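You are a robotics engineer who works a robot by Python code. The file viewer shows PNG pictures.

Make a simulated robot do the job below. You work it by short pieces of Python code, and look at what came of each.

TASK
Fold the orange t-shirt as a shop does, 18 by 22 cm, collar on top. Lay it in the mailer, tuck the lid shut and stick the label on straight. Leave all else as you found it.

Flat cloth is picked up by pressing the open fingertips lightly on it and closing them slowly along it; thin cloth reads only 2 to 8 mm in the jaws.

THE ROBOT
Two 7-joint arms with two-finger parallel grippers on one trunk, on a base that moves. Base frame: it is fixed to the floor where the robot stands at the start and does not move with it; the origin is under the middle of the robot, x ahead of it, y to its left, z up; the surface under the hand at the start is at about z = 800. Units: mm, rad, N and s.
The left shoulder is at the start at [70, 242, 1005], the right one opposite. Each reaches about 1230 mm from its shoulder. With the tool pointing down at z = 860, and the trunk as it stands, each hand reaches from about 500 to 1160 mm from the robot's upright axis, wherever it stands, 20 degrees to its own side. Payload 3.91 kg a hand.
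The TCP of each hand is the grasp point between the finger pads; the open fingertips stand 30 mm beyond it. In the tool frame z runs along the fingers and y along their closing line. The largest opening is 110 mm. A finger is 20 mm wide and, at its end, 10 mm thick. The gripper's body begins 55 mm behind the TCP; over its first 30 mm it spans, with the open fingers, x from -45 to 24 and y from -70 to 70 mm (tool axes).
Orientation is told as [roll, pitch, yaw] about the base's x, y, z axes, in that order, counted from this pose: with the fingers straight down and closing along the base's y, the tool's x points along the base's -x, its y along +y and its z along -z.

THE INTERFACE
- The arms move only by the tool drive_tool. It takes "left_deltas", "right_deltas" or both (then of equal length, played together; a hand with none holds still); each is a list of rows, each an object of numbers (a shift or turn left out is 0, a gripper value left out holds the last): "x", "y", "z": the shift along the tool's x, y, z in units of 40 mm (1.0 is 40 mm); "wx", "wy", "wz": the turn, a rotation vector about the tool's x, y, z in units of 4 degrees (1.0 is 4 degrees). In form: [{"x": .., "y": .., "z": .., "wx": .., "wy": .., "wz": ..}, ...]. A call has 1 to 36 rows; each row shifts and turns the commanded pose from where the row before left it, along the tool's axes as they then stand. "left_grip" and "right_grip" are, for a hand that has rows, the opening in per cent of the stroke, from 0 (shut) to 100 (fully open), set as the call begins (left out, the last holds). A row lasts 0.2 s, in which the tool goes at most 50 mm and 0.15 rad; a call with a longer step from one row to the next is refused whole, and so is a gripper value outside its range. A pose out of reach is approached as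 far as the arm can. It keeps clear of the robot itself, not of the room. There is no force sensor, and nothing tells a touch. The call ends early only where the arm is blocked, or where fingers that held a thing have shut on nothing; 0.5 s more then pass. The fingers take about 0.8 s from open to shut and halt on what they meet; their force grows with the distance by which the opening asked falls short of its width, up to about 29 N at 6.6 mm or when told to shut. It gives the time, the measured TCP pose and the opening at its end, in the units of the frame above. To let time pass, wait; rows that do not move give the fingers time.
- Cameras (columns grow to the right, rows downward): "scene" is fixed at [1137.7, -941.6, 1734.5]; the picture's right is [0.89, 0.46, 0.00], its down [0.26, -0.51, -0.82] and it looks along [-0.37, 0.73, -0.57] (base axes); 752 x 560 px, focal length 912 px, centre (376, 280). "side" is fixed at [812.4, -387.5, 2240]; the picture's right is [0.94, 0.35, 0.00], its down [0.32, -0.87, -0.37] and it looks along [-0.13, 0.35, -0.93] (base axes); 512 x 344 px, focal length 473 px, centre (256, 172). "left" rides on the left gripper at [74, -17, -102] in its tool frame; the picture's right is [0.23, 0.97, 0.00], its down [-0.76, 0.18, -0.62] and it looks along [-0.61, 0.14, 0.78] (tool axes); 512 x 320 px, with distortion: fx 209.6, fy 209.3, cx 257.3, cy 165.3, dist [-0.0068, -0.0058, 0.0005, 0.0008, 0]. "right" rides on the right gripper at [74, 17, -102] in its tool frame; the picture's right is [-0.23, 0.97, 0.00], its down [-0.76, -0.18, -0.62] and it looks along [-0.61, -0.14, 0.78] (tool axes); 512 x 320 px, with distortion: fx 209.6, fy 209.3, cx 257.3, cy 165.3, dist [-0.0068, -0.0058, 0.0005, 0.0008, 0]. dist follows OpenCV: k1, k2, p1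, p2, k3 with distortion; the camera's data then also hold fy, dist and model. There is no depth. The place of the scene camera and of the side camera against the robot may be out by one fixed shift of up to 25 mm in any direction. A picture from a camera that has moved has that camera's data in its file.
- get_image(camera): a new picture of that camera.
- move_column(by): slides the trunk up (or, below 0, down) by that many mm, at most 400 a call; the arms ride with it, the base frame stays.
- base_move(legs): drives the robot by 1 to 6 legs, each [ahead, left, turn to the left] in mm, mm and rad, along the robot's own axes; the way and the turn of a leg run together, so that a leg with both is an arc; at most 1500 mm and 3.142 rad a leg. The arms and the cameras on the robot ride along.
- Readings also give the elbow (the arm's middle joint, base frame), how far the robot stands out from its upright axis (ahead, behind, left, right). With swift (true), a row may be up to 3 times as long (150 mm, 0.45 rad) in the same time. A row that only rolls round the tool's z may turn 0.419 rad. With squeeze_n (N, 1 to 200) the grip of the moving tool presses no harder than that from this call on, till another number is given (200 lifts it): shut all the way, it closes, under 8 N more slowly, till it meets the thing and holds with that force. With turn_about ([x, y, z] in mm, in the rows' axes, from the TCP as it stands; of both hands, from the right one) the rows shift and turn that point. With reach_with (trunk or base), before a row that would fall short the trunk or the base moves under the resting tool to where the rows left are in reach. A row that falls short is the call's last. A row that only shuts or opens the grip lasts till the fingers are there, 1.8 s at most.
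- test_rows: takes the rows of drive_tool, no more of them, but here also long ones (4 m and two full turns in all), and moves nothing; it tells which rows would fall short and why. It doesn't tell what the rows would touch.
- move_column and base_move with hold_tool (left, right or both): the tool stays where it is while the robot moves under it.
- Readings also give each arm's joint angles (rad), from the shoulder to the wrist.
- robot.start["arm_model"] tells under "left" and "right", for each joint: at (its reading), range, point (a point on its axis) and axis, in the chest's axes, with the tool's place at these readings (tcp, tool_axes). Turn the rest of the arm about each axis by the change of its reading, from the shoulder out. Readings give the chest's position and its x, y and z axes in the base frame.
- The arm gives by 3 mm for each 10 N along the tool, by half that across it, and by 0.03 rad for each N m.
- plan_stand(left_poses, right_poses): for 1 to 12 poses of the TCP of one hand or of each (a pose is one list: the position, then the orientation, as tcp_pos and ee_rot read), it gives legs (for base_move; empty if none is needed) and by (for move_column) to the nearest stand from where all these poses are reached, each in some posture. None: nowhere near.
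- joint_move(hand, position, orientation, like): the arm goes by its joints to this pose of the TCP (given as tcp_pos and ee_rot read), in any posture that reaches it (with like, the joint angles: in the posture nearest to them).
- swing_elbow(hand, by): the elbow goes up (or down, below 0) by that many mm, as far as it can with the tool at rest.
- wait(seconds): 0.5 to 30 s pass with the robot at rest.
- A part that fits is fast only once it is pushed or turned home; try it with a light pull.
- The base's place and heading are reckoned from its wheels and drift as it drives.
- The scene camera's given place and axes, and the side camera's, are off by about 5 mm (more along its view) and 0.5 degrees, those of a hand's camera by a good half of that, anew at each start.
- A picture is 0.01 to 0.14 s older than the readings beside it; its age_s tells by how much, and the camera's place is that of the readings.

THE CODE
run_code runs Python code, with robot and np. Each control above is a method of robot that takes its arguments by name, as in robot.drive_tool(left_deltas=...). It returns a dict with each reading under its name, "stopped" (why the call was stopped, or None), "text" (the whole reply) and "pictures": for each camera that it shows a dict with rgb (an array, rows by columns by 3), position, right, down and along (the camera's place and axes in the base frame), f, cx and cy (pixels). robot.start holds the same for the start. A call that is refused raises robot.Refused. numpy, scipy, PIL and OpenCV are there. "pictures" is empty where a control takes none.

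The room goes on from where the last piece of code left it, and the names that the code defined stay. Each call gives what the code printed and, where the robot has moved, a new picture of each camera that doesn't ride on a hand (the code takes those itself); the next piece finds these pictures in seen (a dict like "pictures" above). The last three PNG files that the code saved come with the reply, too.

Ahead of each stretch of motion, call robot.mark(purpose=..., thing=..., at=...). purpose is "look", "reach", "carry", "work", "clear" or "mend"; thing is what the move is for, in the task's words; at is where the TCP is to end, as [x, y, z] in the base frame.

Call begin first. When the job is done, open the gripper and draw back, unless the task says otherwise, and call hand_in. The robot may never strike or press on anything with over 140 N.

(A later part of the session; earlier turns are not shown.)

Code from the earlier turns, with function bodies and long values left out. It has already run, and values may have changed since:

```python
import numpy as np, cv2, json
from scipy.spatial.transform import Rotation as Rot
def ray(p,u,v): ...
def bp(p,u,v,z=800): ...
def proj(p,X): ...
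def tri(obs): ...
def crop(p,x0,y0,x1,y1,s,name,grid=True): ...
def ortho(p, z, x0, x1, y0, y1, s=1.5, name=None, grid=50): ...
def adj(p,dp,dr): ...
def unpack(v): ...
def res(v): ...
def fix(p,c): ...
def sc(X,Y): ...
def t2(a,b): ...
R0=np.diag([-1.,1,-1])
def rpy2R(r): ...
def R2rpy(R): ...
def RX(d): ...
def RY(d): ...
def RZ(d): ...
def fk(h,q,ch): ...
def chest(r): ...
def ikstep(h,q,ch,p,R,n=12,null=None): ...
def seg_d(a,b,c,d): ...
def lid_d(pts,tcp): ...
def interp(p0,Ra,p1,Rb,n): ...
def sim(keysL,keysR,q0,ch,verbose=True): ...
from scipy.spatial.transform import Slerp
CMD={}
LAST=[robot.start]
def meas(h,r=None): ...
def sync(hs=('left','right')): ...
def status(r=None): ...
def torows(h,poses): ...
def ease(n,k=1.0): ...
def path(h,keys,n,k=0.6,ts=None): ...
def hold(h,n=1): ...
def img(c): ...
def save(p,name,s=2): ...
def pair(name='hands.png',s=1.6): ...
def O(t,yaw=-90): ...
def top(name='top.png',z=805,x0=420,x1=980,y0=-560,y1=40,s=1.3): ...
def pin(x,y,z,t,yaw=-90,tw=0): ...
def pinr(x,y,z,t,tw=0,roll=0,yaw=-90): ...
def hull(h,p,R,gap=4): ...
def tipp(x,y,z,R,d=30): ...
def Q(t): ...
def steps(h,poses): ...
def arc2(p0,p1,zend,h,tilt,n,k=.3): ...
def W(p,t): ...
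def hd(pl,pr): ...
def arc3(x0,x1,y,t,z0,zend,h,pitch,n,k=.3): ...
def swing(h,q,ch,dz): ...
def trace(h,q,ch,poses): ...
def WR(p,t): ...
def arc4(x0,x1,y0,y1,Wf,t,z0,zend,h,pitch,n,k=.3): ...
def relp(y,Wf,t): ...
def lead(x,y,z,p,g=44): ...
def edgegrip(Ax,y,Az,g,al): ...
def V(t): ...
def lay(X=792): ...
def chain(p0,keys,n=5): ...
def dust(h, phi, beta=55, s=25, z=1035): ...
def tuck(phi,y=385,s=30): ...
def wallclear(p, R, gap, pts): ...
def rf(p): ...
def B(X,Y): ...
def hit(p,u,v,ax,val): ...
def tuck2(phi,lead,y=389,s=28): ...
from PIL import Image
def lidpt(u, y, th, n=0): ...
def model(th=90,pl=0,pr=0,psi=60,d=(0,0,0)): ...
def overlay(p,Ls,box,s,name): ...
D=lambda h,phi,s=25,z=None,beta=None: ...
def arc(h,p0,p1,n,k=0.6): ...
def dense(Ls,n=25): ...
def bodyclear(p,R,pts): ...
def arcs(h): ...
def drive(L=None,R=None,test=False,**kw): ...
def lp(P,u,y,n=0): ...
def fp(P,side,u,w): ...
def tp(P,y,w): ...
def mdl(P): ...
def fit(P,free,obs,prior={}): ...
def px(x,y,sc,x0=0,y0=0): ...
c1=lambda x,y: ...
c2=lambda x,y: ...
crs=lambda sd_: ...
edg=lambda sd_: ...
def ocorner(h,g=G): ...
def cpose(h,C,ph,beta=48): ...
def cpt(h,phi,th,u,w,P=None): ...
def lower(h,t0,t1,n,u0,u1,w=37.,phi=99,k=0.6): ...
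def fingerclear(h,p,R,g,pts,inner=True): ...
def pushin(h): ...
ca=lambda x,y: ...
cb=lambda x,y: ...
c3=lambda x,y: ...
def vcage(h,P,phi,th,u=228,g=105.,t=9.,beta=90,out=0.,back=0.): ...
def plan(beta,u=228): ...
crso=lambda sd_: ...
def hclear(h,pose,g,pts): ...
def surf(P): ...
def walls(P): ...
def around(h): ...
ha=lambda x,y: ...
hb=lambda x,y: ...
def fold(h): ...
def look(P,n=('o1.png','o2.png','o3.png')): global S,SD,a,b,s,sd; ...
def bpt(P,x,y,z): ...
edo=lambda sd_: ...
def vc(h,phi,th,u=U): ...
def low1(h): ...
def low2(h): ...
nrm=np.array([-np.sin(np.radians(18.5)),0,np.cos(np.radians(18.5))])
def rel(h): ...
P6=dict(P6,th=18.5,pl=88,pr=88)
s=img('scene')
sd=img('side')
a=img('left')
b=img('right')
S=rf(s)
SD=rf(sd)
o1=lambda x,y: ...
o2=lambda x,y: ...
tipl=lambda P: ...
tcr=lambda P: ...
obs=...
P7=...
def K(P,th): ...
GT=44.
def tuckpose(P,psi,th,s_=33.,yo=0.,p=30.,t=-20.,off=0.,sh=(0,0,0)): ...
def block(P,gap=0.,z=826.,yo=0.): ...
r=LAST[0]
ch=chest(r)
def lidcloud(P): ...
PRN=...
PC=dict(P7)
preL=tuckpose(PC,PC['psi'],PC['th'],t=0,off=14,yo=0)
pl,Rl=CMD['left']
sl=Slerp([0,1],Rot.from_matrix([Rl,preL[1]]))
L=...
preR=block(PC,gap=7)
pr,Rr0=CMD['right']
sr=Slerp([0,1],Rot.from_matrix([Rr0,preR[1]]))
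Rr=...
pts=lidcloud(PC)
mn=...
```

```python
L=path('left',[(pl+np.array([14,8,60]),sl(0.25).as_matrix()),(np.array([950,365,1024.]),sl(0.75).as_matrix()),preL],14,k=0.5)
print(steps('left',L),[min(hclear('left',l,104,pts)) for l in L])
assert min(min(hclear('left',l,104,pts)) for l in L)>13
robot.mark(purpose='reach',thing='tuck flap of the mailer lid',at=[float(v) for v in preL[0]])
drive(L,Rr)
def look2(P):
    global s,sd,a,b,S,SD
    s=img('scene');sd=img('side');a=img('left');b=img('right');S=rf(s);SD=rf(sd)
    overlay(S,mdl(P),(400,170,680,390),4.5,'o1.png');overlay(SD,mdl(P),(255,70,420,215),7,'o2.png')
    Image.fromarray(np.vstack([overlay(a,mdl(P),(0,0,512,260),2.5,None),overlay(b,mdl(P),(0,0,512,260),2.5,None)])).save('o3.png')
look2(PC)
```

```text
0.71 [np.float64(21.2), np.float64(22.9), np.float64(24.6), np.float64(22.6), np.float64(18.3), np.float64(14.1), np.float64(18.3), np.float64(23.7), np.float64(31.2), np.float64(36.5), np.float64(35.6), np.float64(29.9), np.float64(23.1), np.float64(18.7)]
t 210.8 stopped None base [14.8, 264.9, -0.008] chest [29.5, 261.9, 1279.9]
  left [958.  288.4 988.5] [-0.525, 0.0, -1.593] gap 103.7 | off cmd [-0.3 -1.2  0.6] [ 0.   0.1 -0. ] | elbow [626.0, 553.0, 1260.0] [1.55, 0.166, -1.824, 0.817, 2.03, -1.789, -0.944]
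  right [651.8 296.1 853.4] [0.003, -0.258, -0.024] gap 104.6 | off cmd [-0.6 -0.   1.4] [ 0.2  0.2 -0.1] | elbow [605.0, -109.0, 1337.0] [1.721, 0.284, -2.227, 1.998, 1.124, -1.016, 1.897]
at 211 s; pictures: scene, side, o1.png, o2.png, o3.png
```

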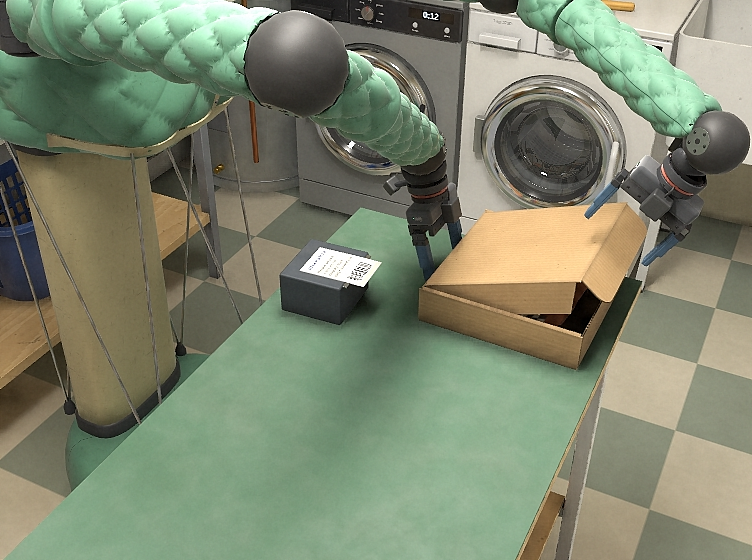

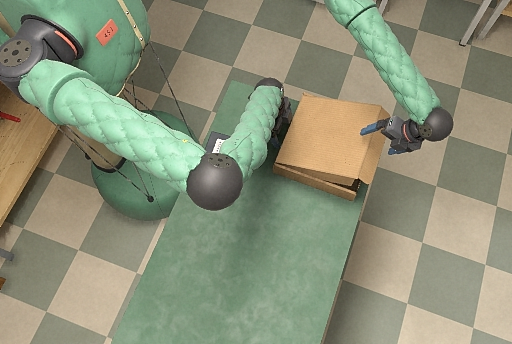

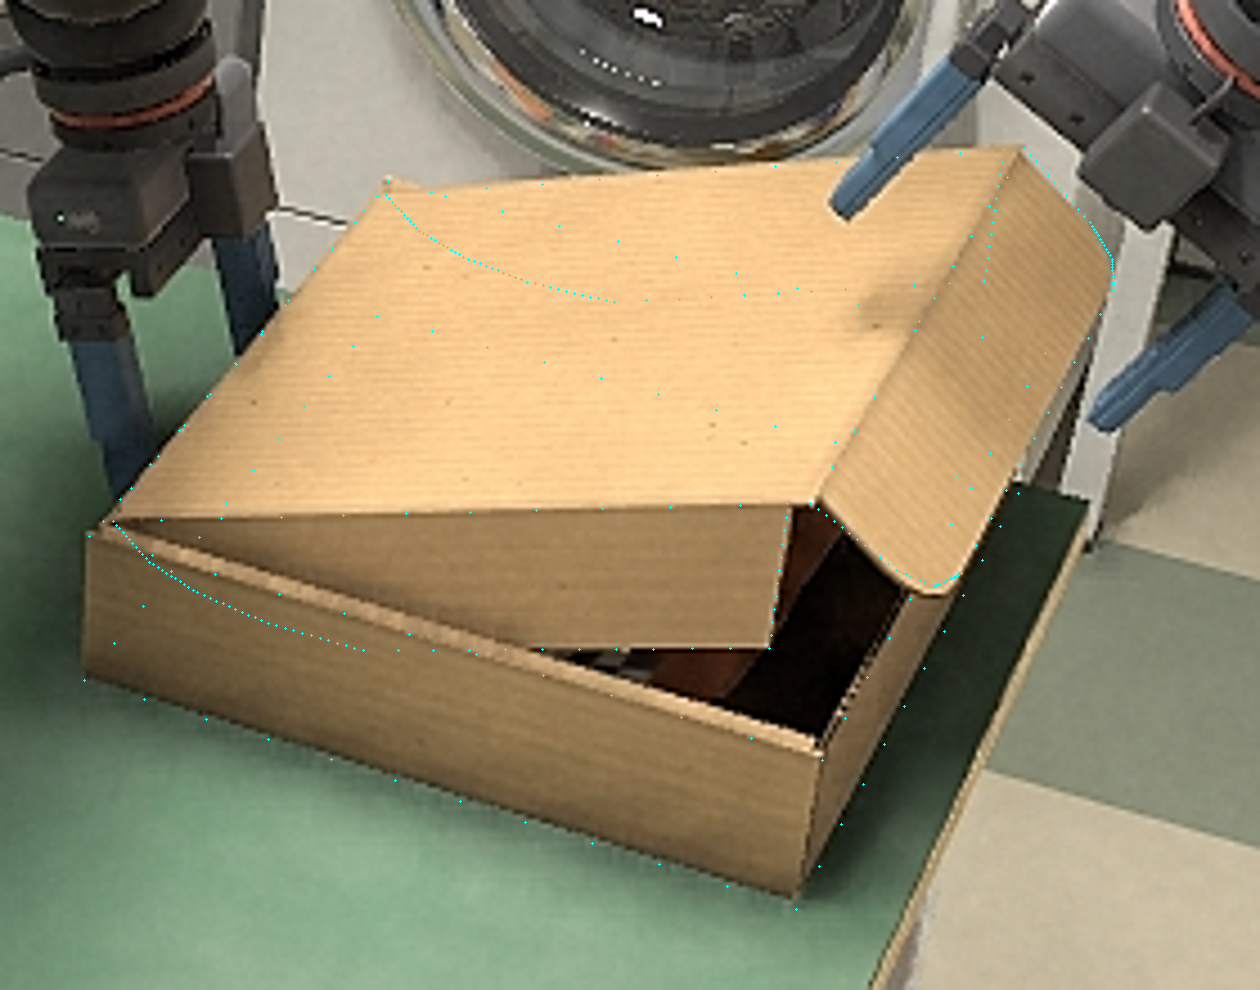

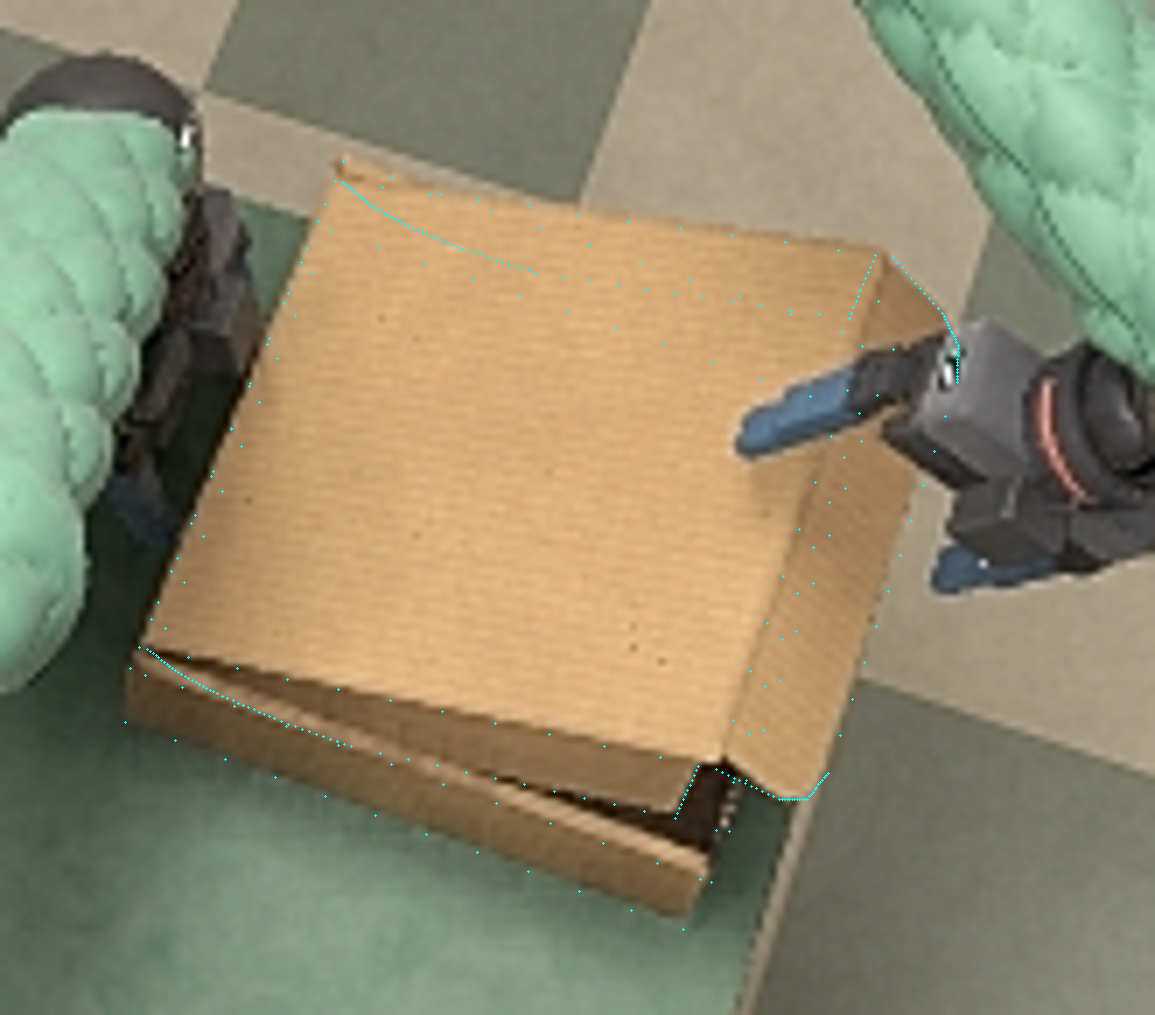

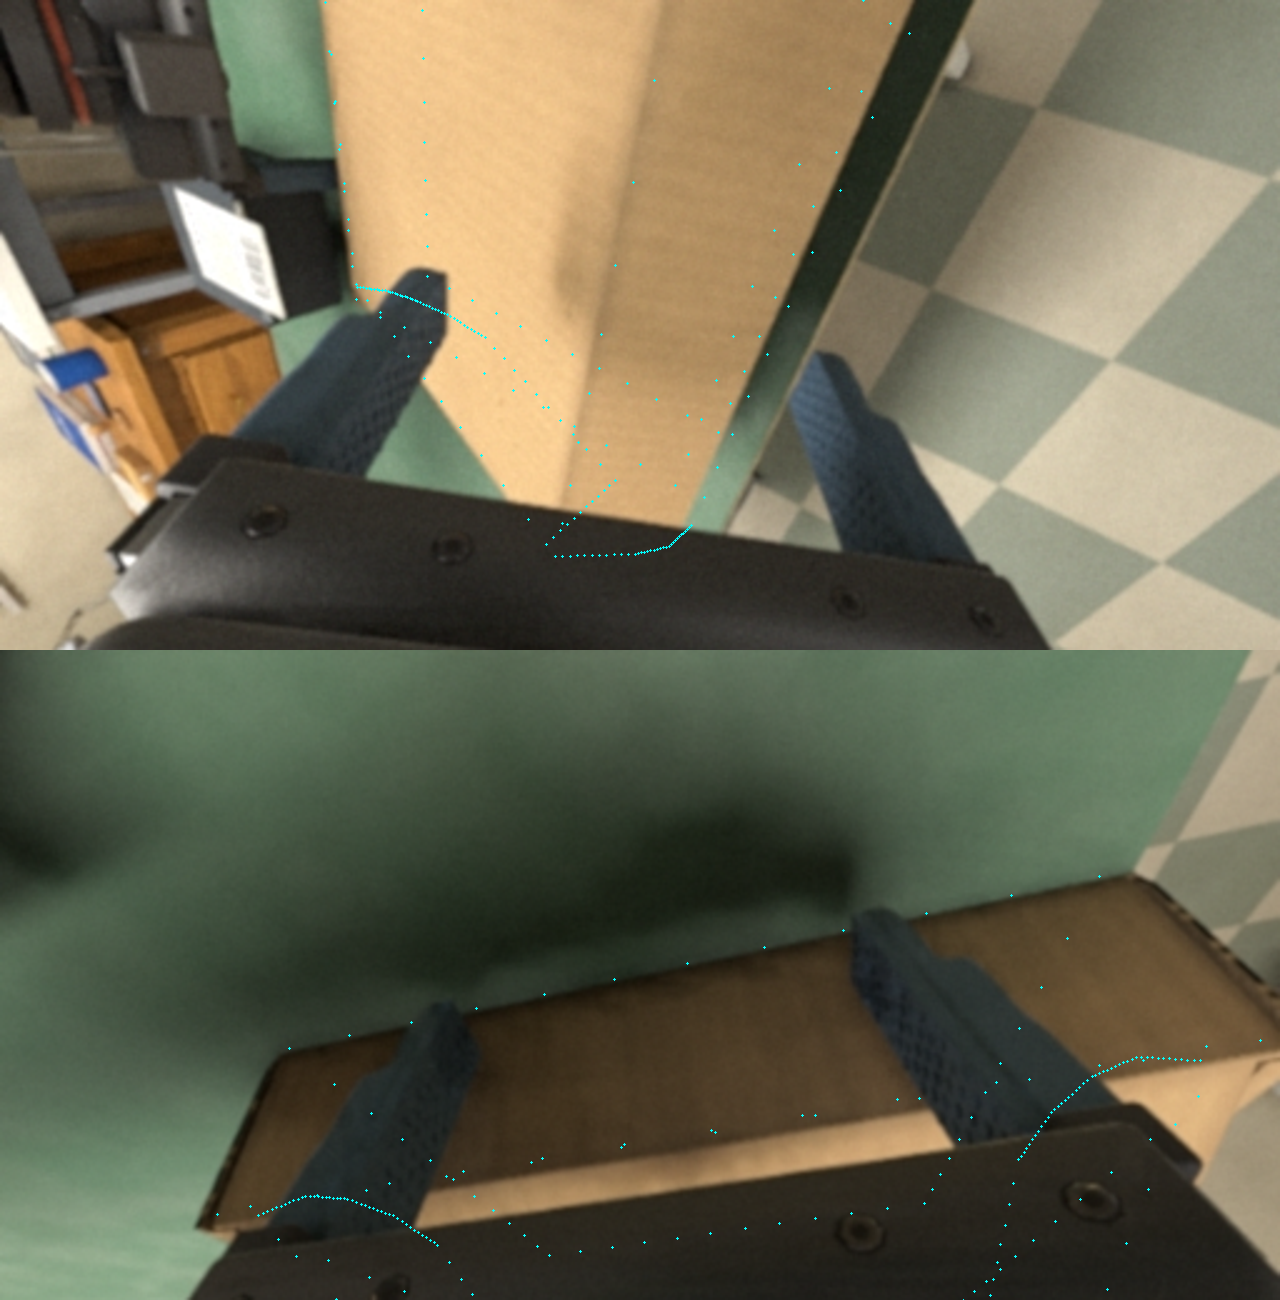

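```python
PC=dict(P7,x=677.2)
bl_=block(PC,gap=-0.7)
p0=tuckpose(PC,PC['psi'],PC['th'],t=0,off=2)
La=hold('left',1)+path('left',[p0],3,k=0.3)
Lb=[tuckpose(PC,PC['psi']+(108-PC['psi'])*e,PC['th']+(16-PC['th'])*e**1.5,t=0) for e in ease(9,0.5)]
L=La+Lb
Rr=path('right',[bl_],3)+[bl_]*(len(L)-3)
print(steps('left',L))
for e in ease(9,0.5):
    ps,th=PC['psi']+(108-PC['psi'])*e,PC['th']+(16-PC['th'])*e**1.5
    print(round(ps),round(th,1),hclear('left',tuckpose(PC,ps,th,t=0),GT,lidcloud(dict(PC,psi=ps,th=th))),tp(dict(PC,psi=ps,th=th),0,56).round(1))
robot.mark(purpose='work',thing='tuck flap of the mailer lid',at=[float(v) for v in L[-1][0]])
drive(L,Rr,lg=GT)
look2(dict(PC,psi=108,th=16))
```

```text
0.12
59 20.1 (np.float64(1.2), np.float64(4.9), np.float64(81.0)) [971.6 289.3 922. ]
64 19.8 (np.float64(1.2), np.float64(3.0), np.float64(78.0)) [968.3 289.4 916.9]
70 19.5 (np.float64(1.3), np.float64(1.1), np.float64(74.0)) [964.  289.5 910.8]
78 19.0 (np.float64(1.3), np.float64(0.5), np.float64(70.0)) [958.6 289.6 904.2]
85 18.4 (np.float64(1.4), np.float64(0.1), np.float64(66.0)) [952.6 289.7 898. ]
92 17.7 (np.float64(1.5), np.float64(0.0), np.float64(62.0)) [946.3 289.9 892.5]
99 17.0 (np.float64(1.5), np.float64(0.0), np.float64(60.0)) [940.4 290.  888.1]
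104 16.4 (np.float64(1.6), np.float64(0.0), np.float64(57.0)) [935.3 290.1 884.9]
108 16.0 (np.float64(1.6), np.float64(0.1), np.float64(56.0)) [931.7 290.2 882.9]
t 213.8 stopped None base [14.8, 264.9, -0.008] chest [29.2, 262.1, 1281.0]
  left [930.8 289.3 943.8] [-0.518, 0.0, -1.594] gap 44.2 | off cmd [ 1.1 -0.9  1.4] [-0.  -0.3 -0.1] | elbow [622.0, 577.0, 1242.0] [1.515, 0.211, -1.836, 0.925, 2.014, -1.714, -0.895]
  right [659.3 296.3 853.7] [0.004, -0.255, -0.024] gap 104.6 | off cmd [-1.8  0.3  1.7] [ 0.2  0.4 -0.1] | elbow [605.0, -110.0, 1337.0] [1.717, 0.286, -2.224, 1.981, 1.138, -1.011, 1.876]
at 214 s; pictures: scene, side, o1.png, o2.png, o3.png
```

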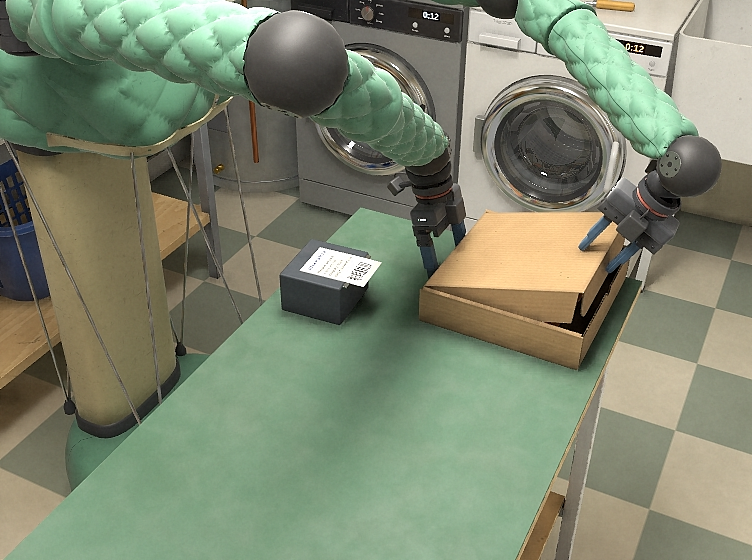

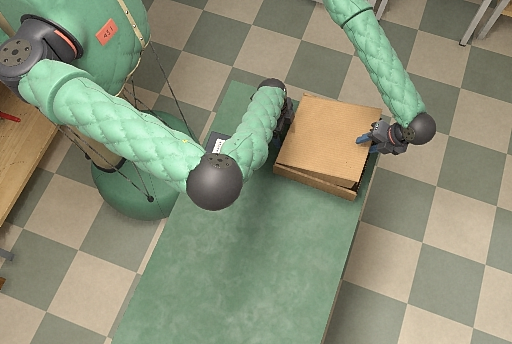

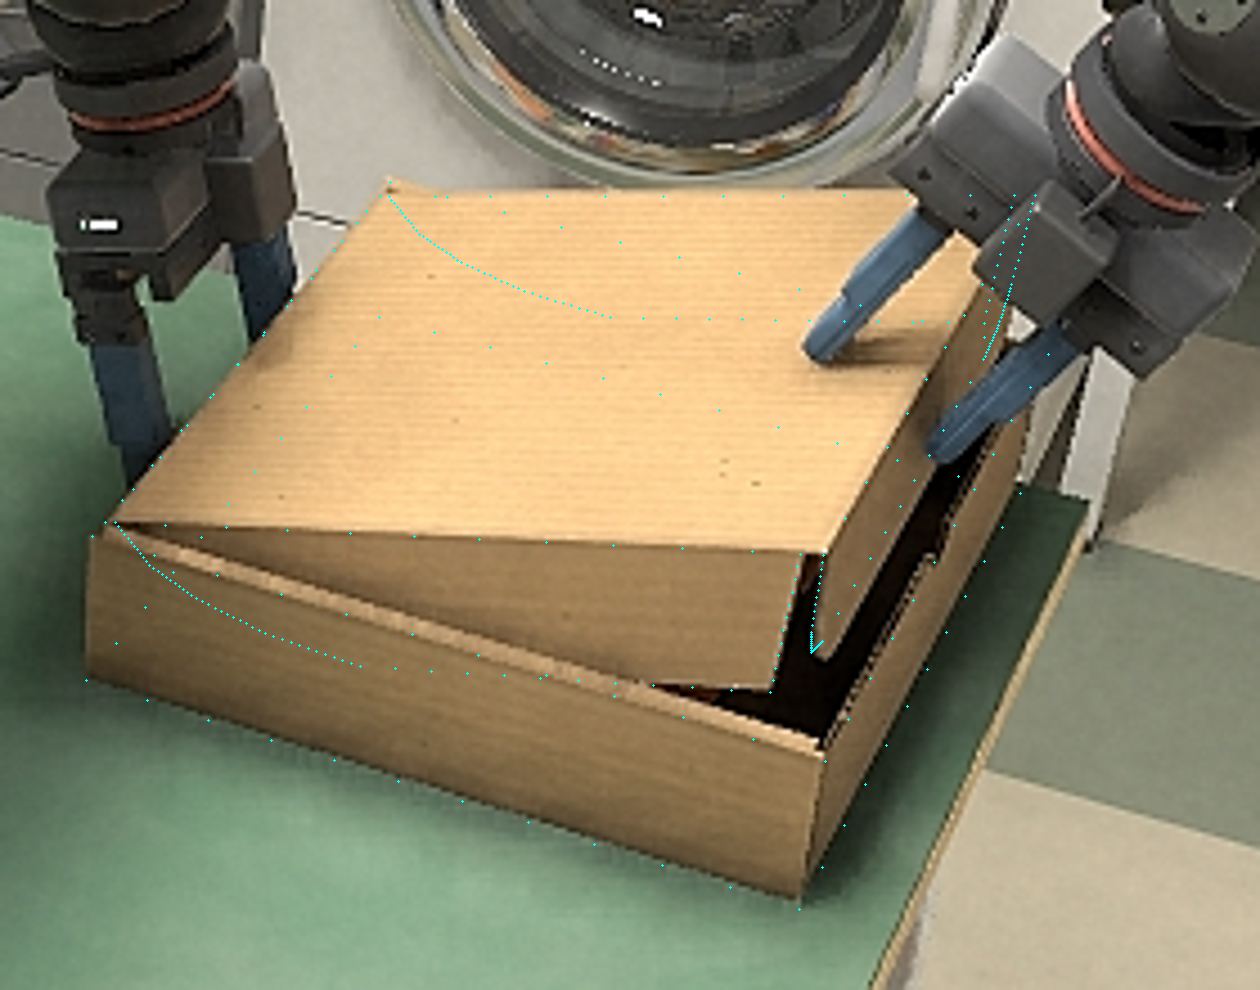

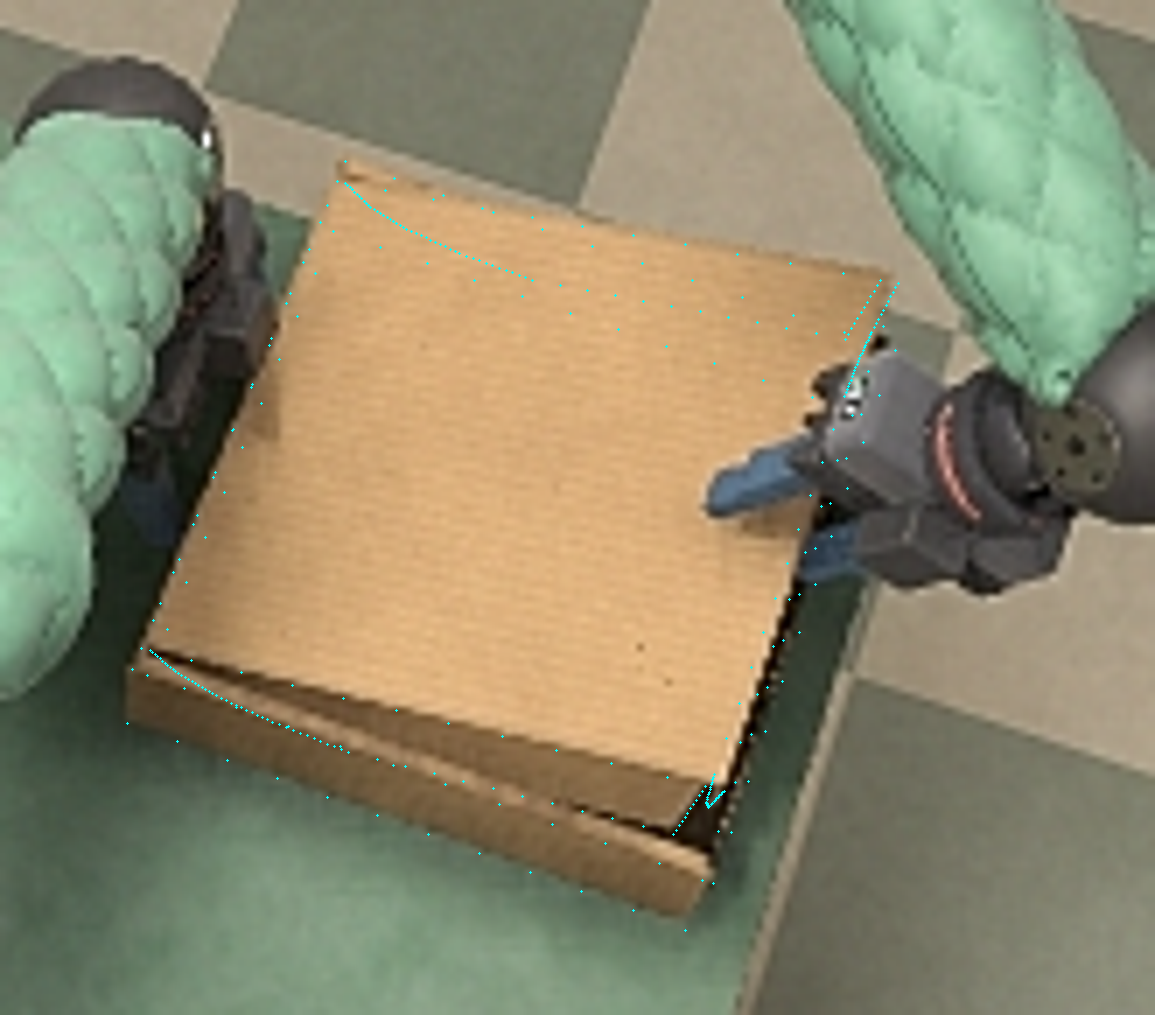

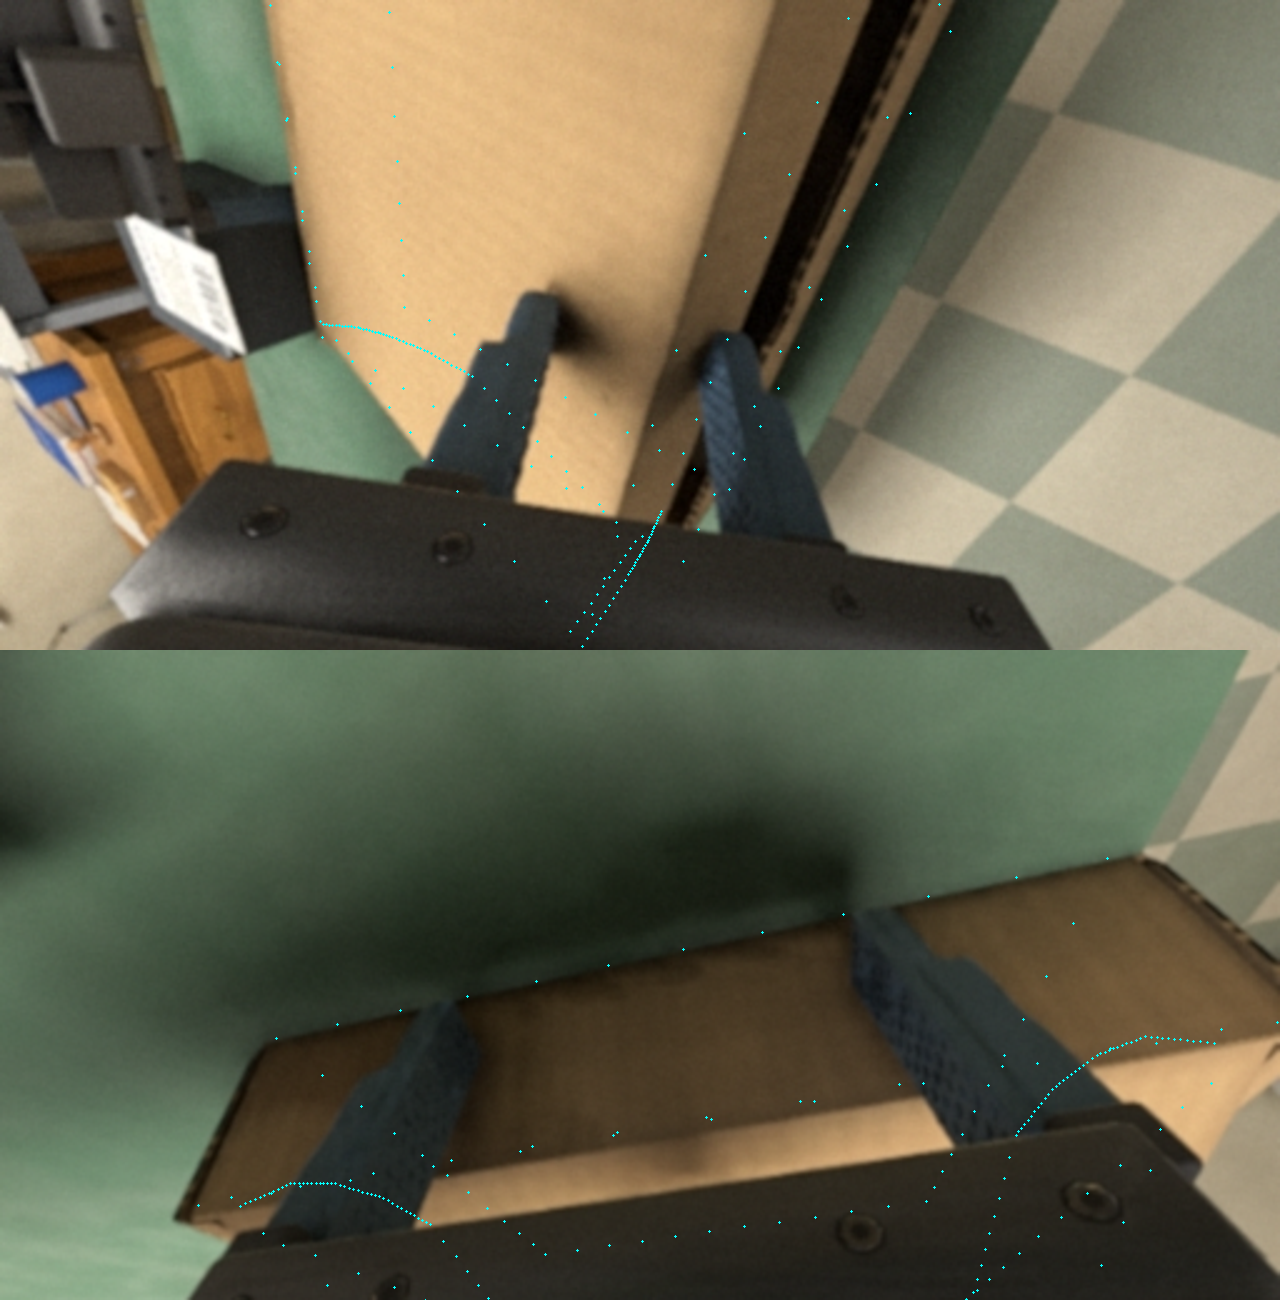

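```python
L=[tuckpose(PC,108-1.5*max(0,e-.6)/.4,16+(9.6-16)*e,t=0) for e in ease(5,0.6)]
print([hclear('left',l,GT,walls(PC))[0] for l in L])
robot.mark(purpose='work',thing='mailer lid',at=[float(v) for v in L[-1][0]])
drive(L,None)
look2(dict(PC,psi=104,th=9.6))
```

```text
[np.float64(30.2), np.float64(23.6), np.float64(16.1), np.float64(9.5), np.float64(5.5)]
t 215.1 stopped None base [14.8, 264.9, -0.008] chest [29.2, 262.1, 1280.0]
  left [935.  289.4 916.3] [-0.525, 0.0, -1.594] gap 44.8 | off cmd [ 1.6 -0.7  2.9] [ 0.   0.1 -0.1] | elbow [622.0, 564.0, 1226.0] [1.489, 0.185, -1.855, 0.871, 2.014, -1.703, -0.93]
  right [658.5 296.5 853.7] [0.004, -0.251, -0.024] gap 104.6 | off cmd [-2.6  0.5  1.7] [ 0.2  0.6 -0.1] | elbow [605.0, -110.0, 1337.0] [1.719, 0.286, -2.224, 1.983, 1.143, -1.011, 1.873]
at 215 s; pictures: scene, side, o1.png, o2.png, o3.png
```

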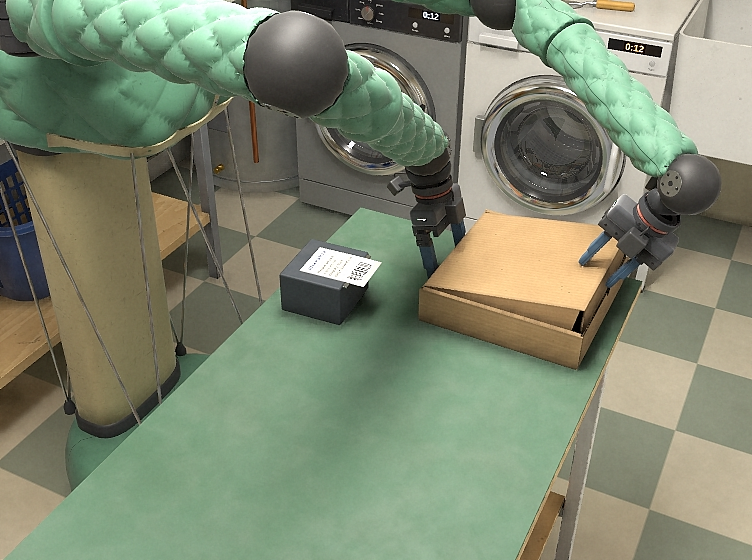

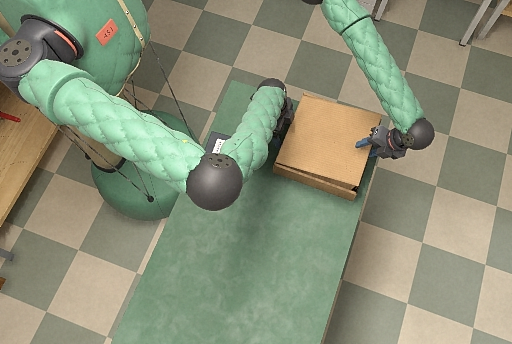

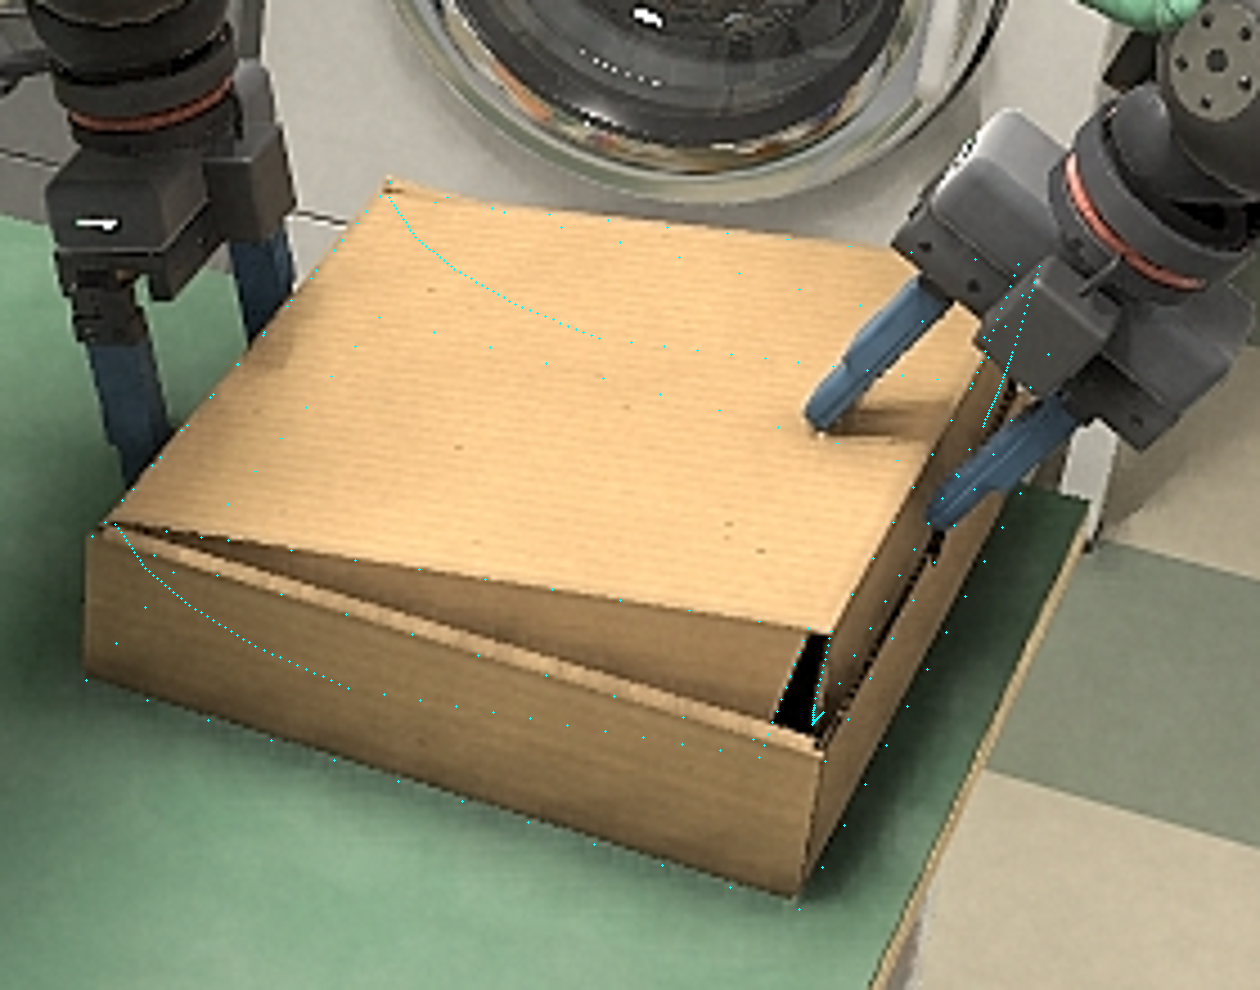

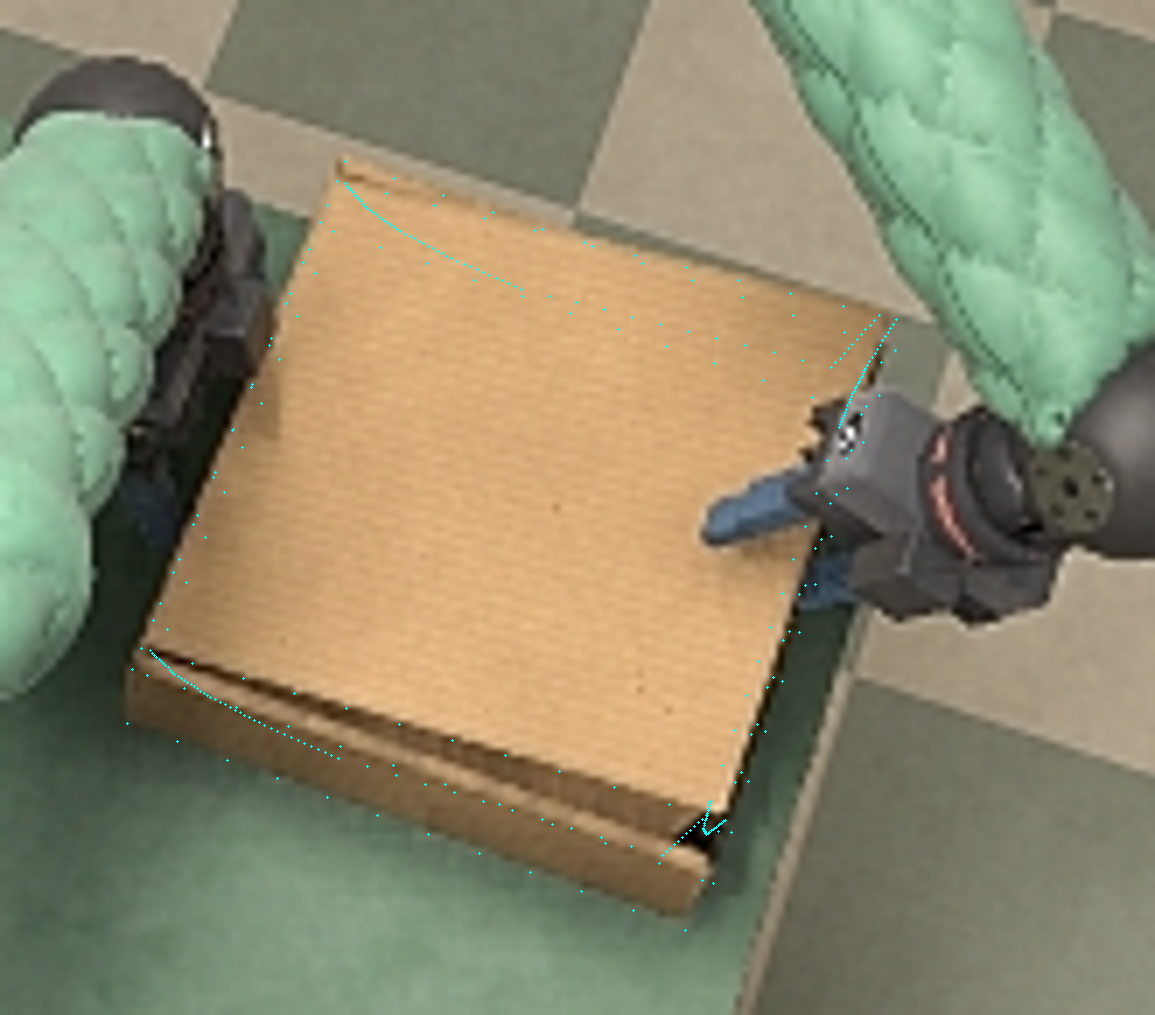

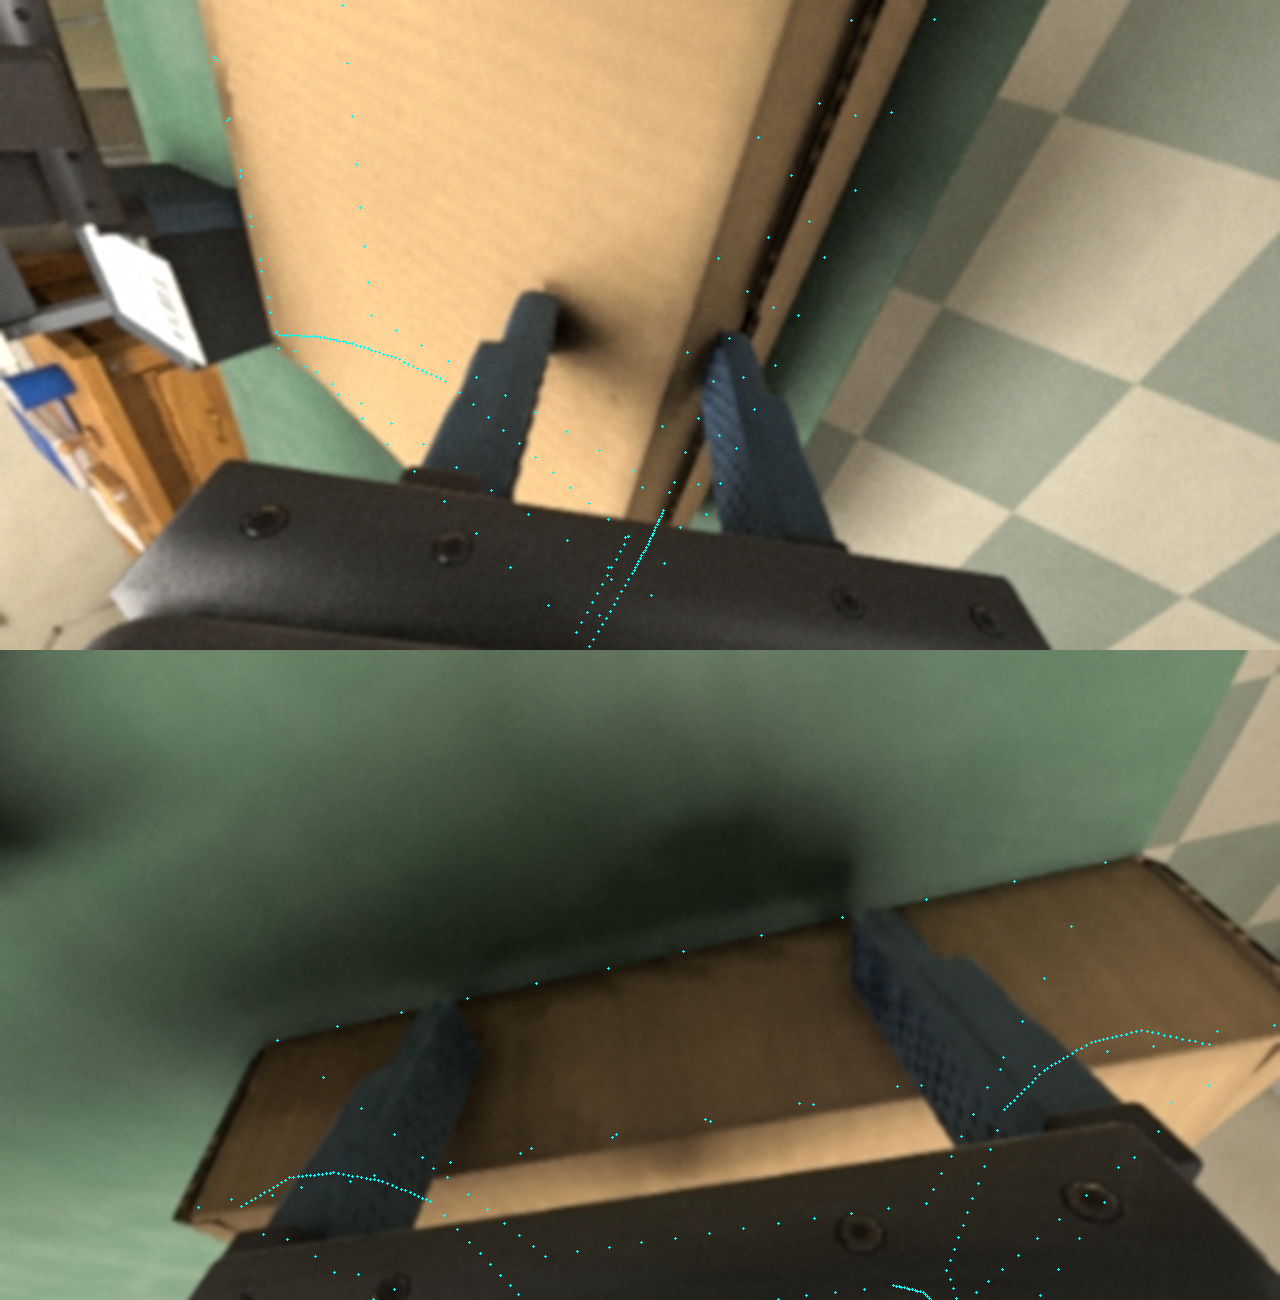

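```python
p,R=CMD['left'];sg=1 if R[0,1]>0 else -1
rc=np.array([0,-sg*GT/2,29.7]);Rc=p+R@rc;print('rear corner',Rc.round(1))
ex=RZ(PC['yaw'])@np.array([1.,0,0])
k1=p+ex*9+np.array([0,0,3.]);k2=p+ex*18+np.array([0,0,1.]);k3=p+ex*21+np.array([0,0,-22.]);k4=p+ex*21.5;k4[2]=p[2]+(865.5-Rc[2])
L=path('left',[(k1,R),(k2,R),(k3,R),(k4,R)],9,k=0.5,ts=[1.6,3,5.5,8.5])
print([hclear('left',l,GT,walls(PC))[0] for l in L])
robot.mark(purpose='work',thing='mailer lid',at=[float(v) for v in k4])
drive(L,None)
print('rear corner',(meas('left')[0]+meas('left')[1]@rc).round(1))
look2(dict(PC,psi=90,th=0))
```

```text
rear corner [899.5 290.9 898.7]
[np.float64(7.4), np.float64(10.5), np.float64(13.4), np.float64(11.5), np.float64(12.1), np.float64(16.6), np.float64(19.2), np.float64(20.7), np.float64(21.2)]
STOPPED t: 216.2
left_tcp_pos: [949.7, 288.4, 914.2]
left_ee_rot: [-0.531, 0.0, -1.594]
left_finger_gap: 43.8
left_joint angles: [1.477, 0.148, -1.848, 0.782, 2.007, -1.73, -0.976]
left_elbow: [623.0, 544.0, 1219.0]
right_tcp_pos: [660.6, 296.2, 853.8]
right_ee_rot: [0.003, -0.258, -0.024]
right_finger_gap: 104.6
right_joint angles: [1.719, 0.286, -2.224, 1.981, 1.134, -1.011, 1.876]
right_elbow: [605.0, -110.0, 1337.0]
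left joints allow a turn about the tool's z of: [1.92, -4.189]
trunk travel left (down, up): [-726.0, 214.0]
robot x, y, heading: [14.8, 264.9, -0.008]
stands out: [1100.0, 270.0, 380.0, 460.0]
chest position: [29.1, 261.8, 1280.0]
chest axes: [[0.9999, -0.0087, -0.0118], [0.0087, 1.0, 0.0002], [0.0118, -0.0004, 0.9999]]
stopped in row 4 (left hand): the held thing left the tool; the commanded pose is now the measured one
t 216.2 stopped stopped in row 4 (left hand): the held thing left the tool; the commanded pose is now the measured one base [14.8, 264.9, -0.008] chest [29.1, 261.8, 1280.0]
  left [949.7 288.4 914.2] [-0.531, 0.0, -1.594] gap 43.8 | off cmd [-5.2 -1.3 34. ] [ 0.   0.4 -0.1] | elbow [623.0, 544.0, 1219.0] [1.477, 0.148, -1.848, 0.782, 2.007, -1.73, -0.976]
  right [660.6 296.2 853.8] [0.003, -0.258, -0.024] gap 104.6 | off cmd [-0.5  0.2  1.8] [ 0.2  0.2 -0.1] | elbow [605.0, -110.0, 1337.0] [1.719, 0.286, -2.224, 1.981, 1.134, -1.011, 1.876]
Traceback (most recent call last):
  File "code104", line 8, in <module>
    drive(L,None)
    ~~~~~^^^^^^^^
  File "code82", line 7, in drive
    sync(); raise RuntimeError('stopped: '+str(r['stopped']))
            ^^^^^^^^^^^^^^^^^^^^^^^^^^^^^^^^^^^^^^^^^^^^^^^^^
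RuntimeError: stopped: stopped in row 4 (left hand): the held thing left the tool; the commanded pose is now the measured one
at 216 s; pictures: scene, side
```

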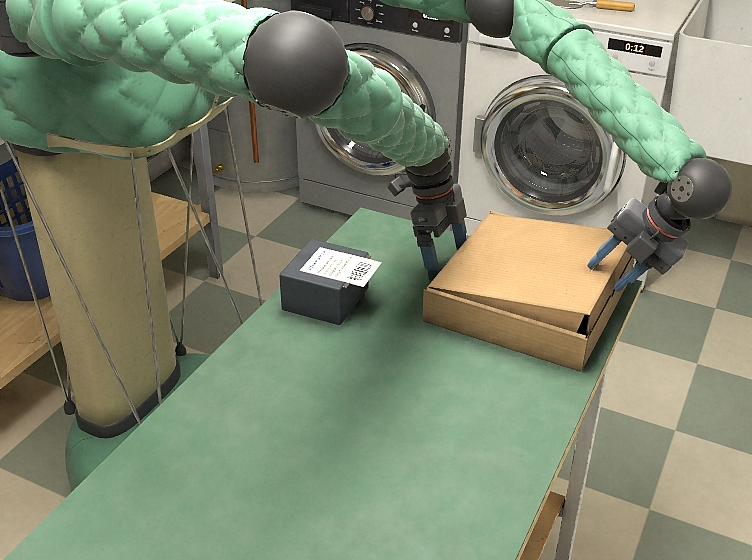

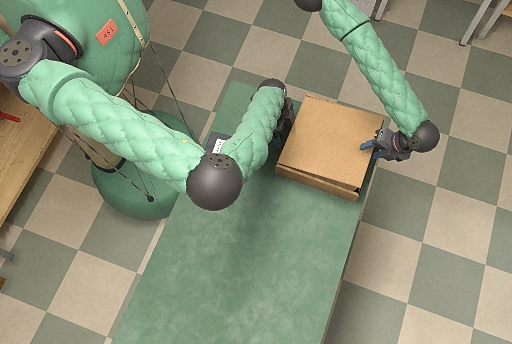

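```python
PC=dict(PC,x=683.)
look2(dict(PC,psi=95,th=9))
p,R=CMD['left'];print((p+R@rc).round(1),hclear('left',(p,R),GT,walls(PC)))
```

```text
[915.7 289.2 899.7] (np.float64(9.5), np.float64(48.3), np.float64(94.0))
at 216 s; pictures: o1.png, o2.png, o3.png
```

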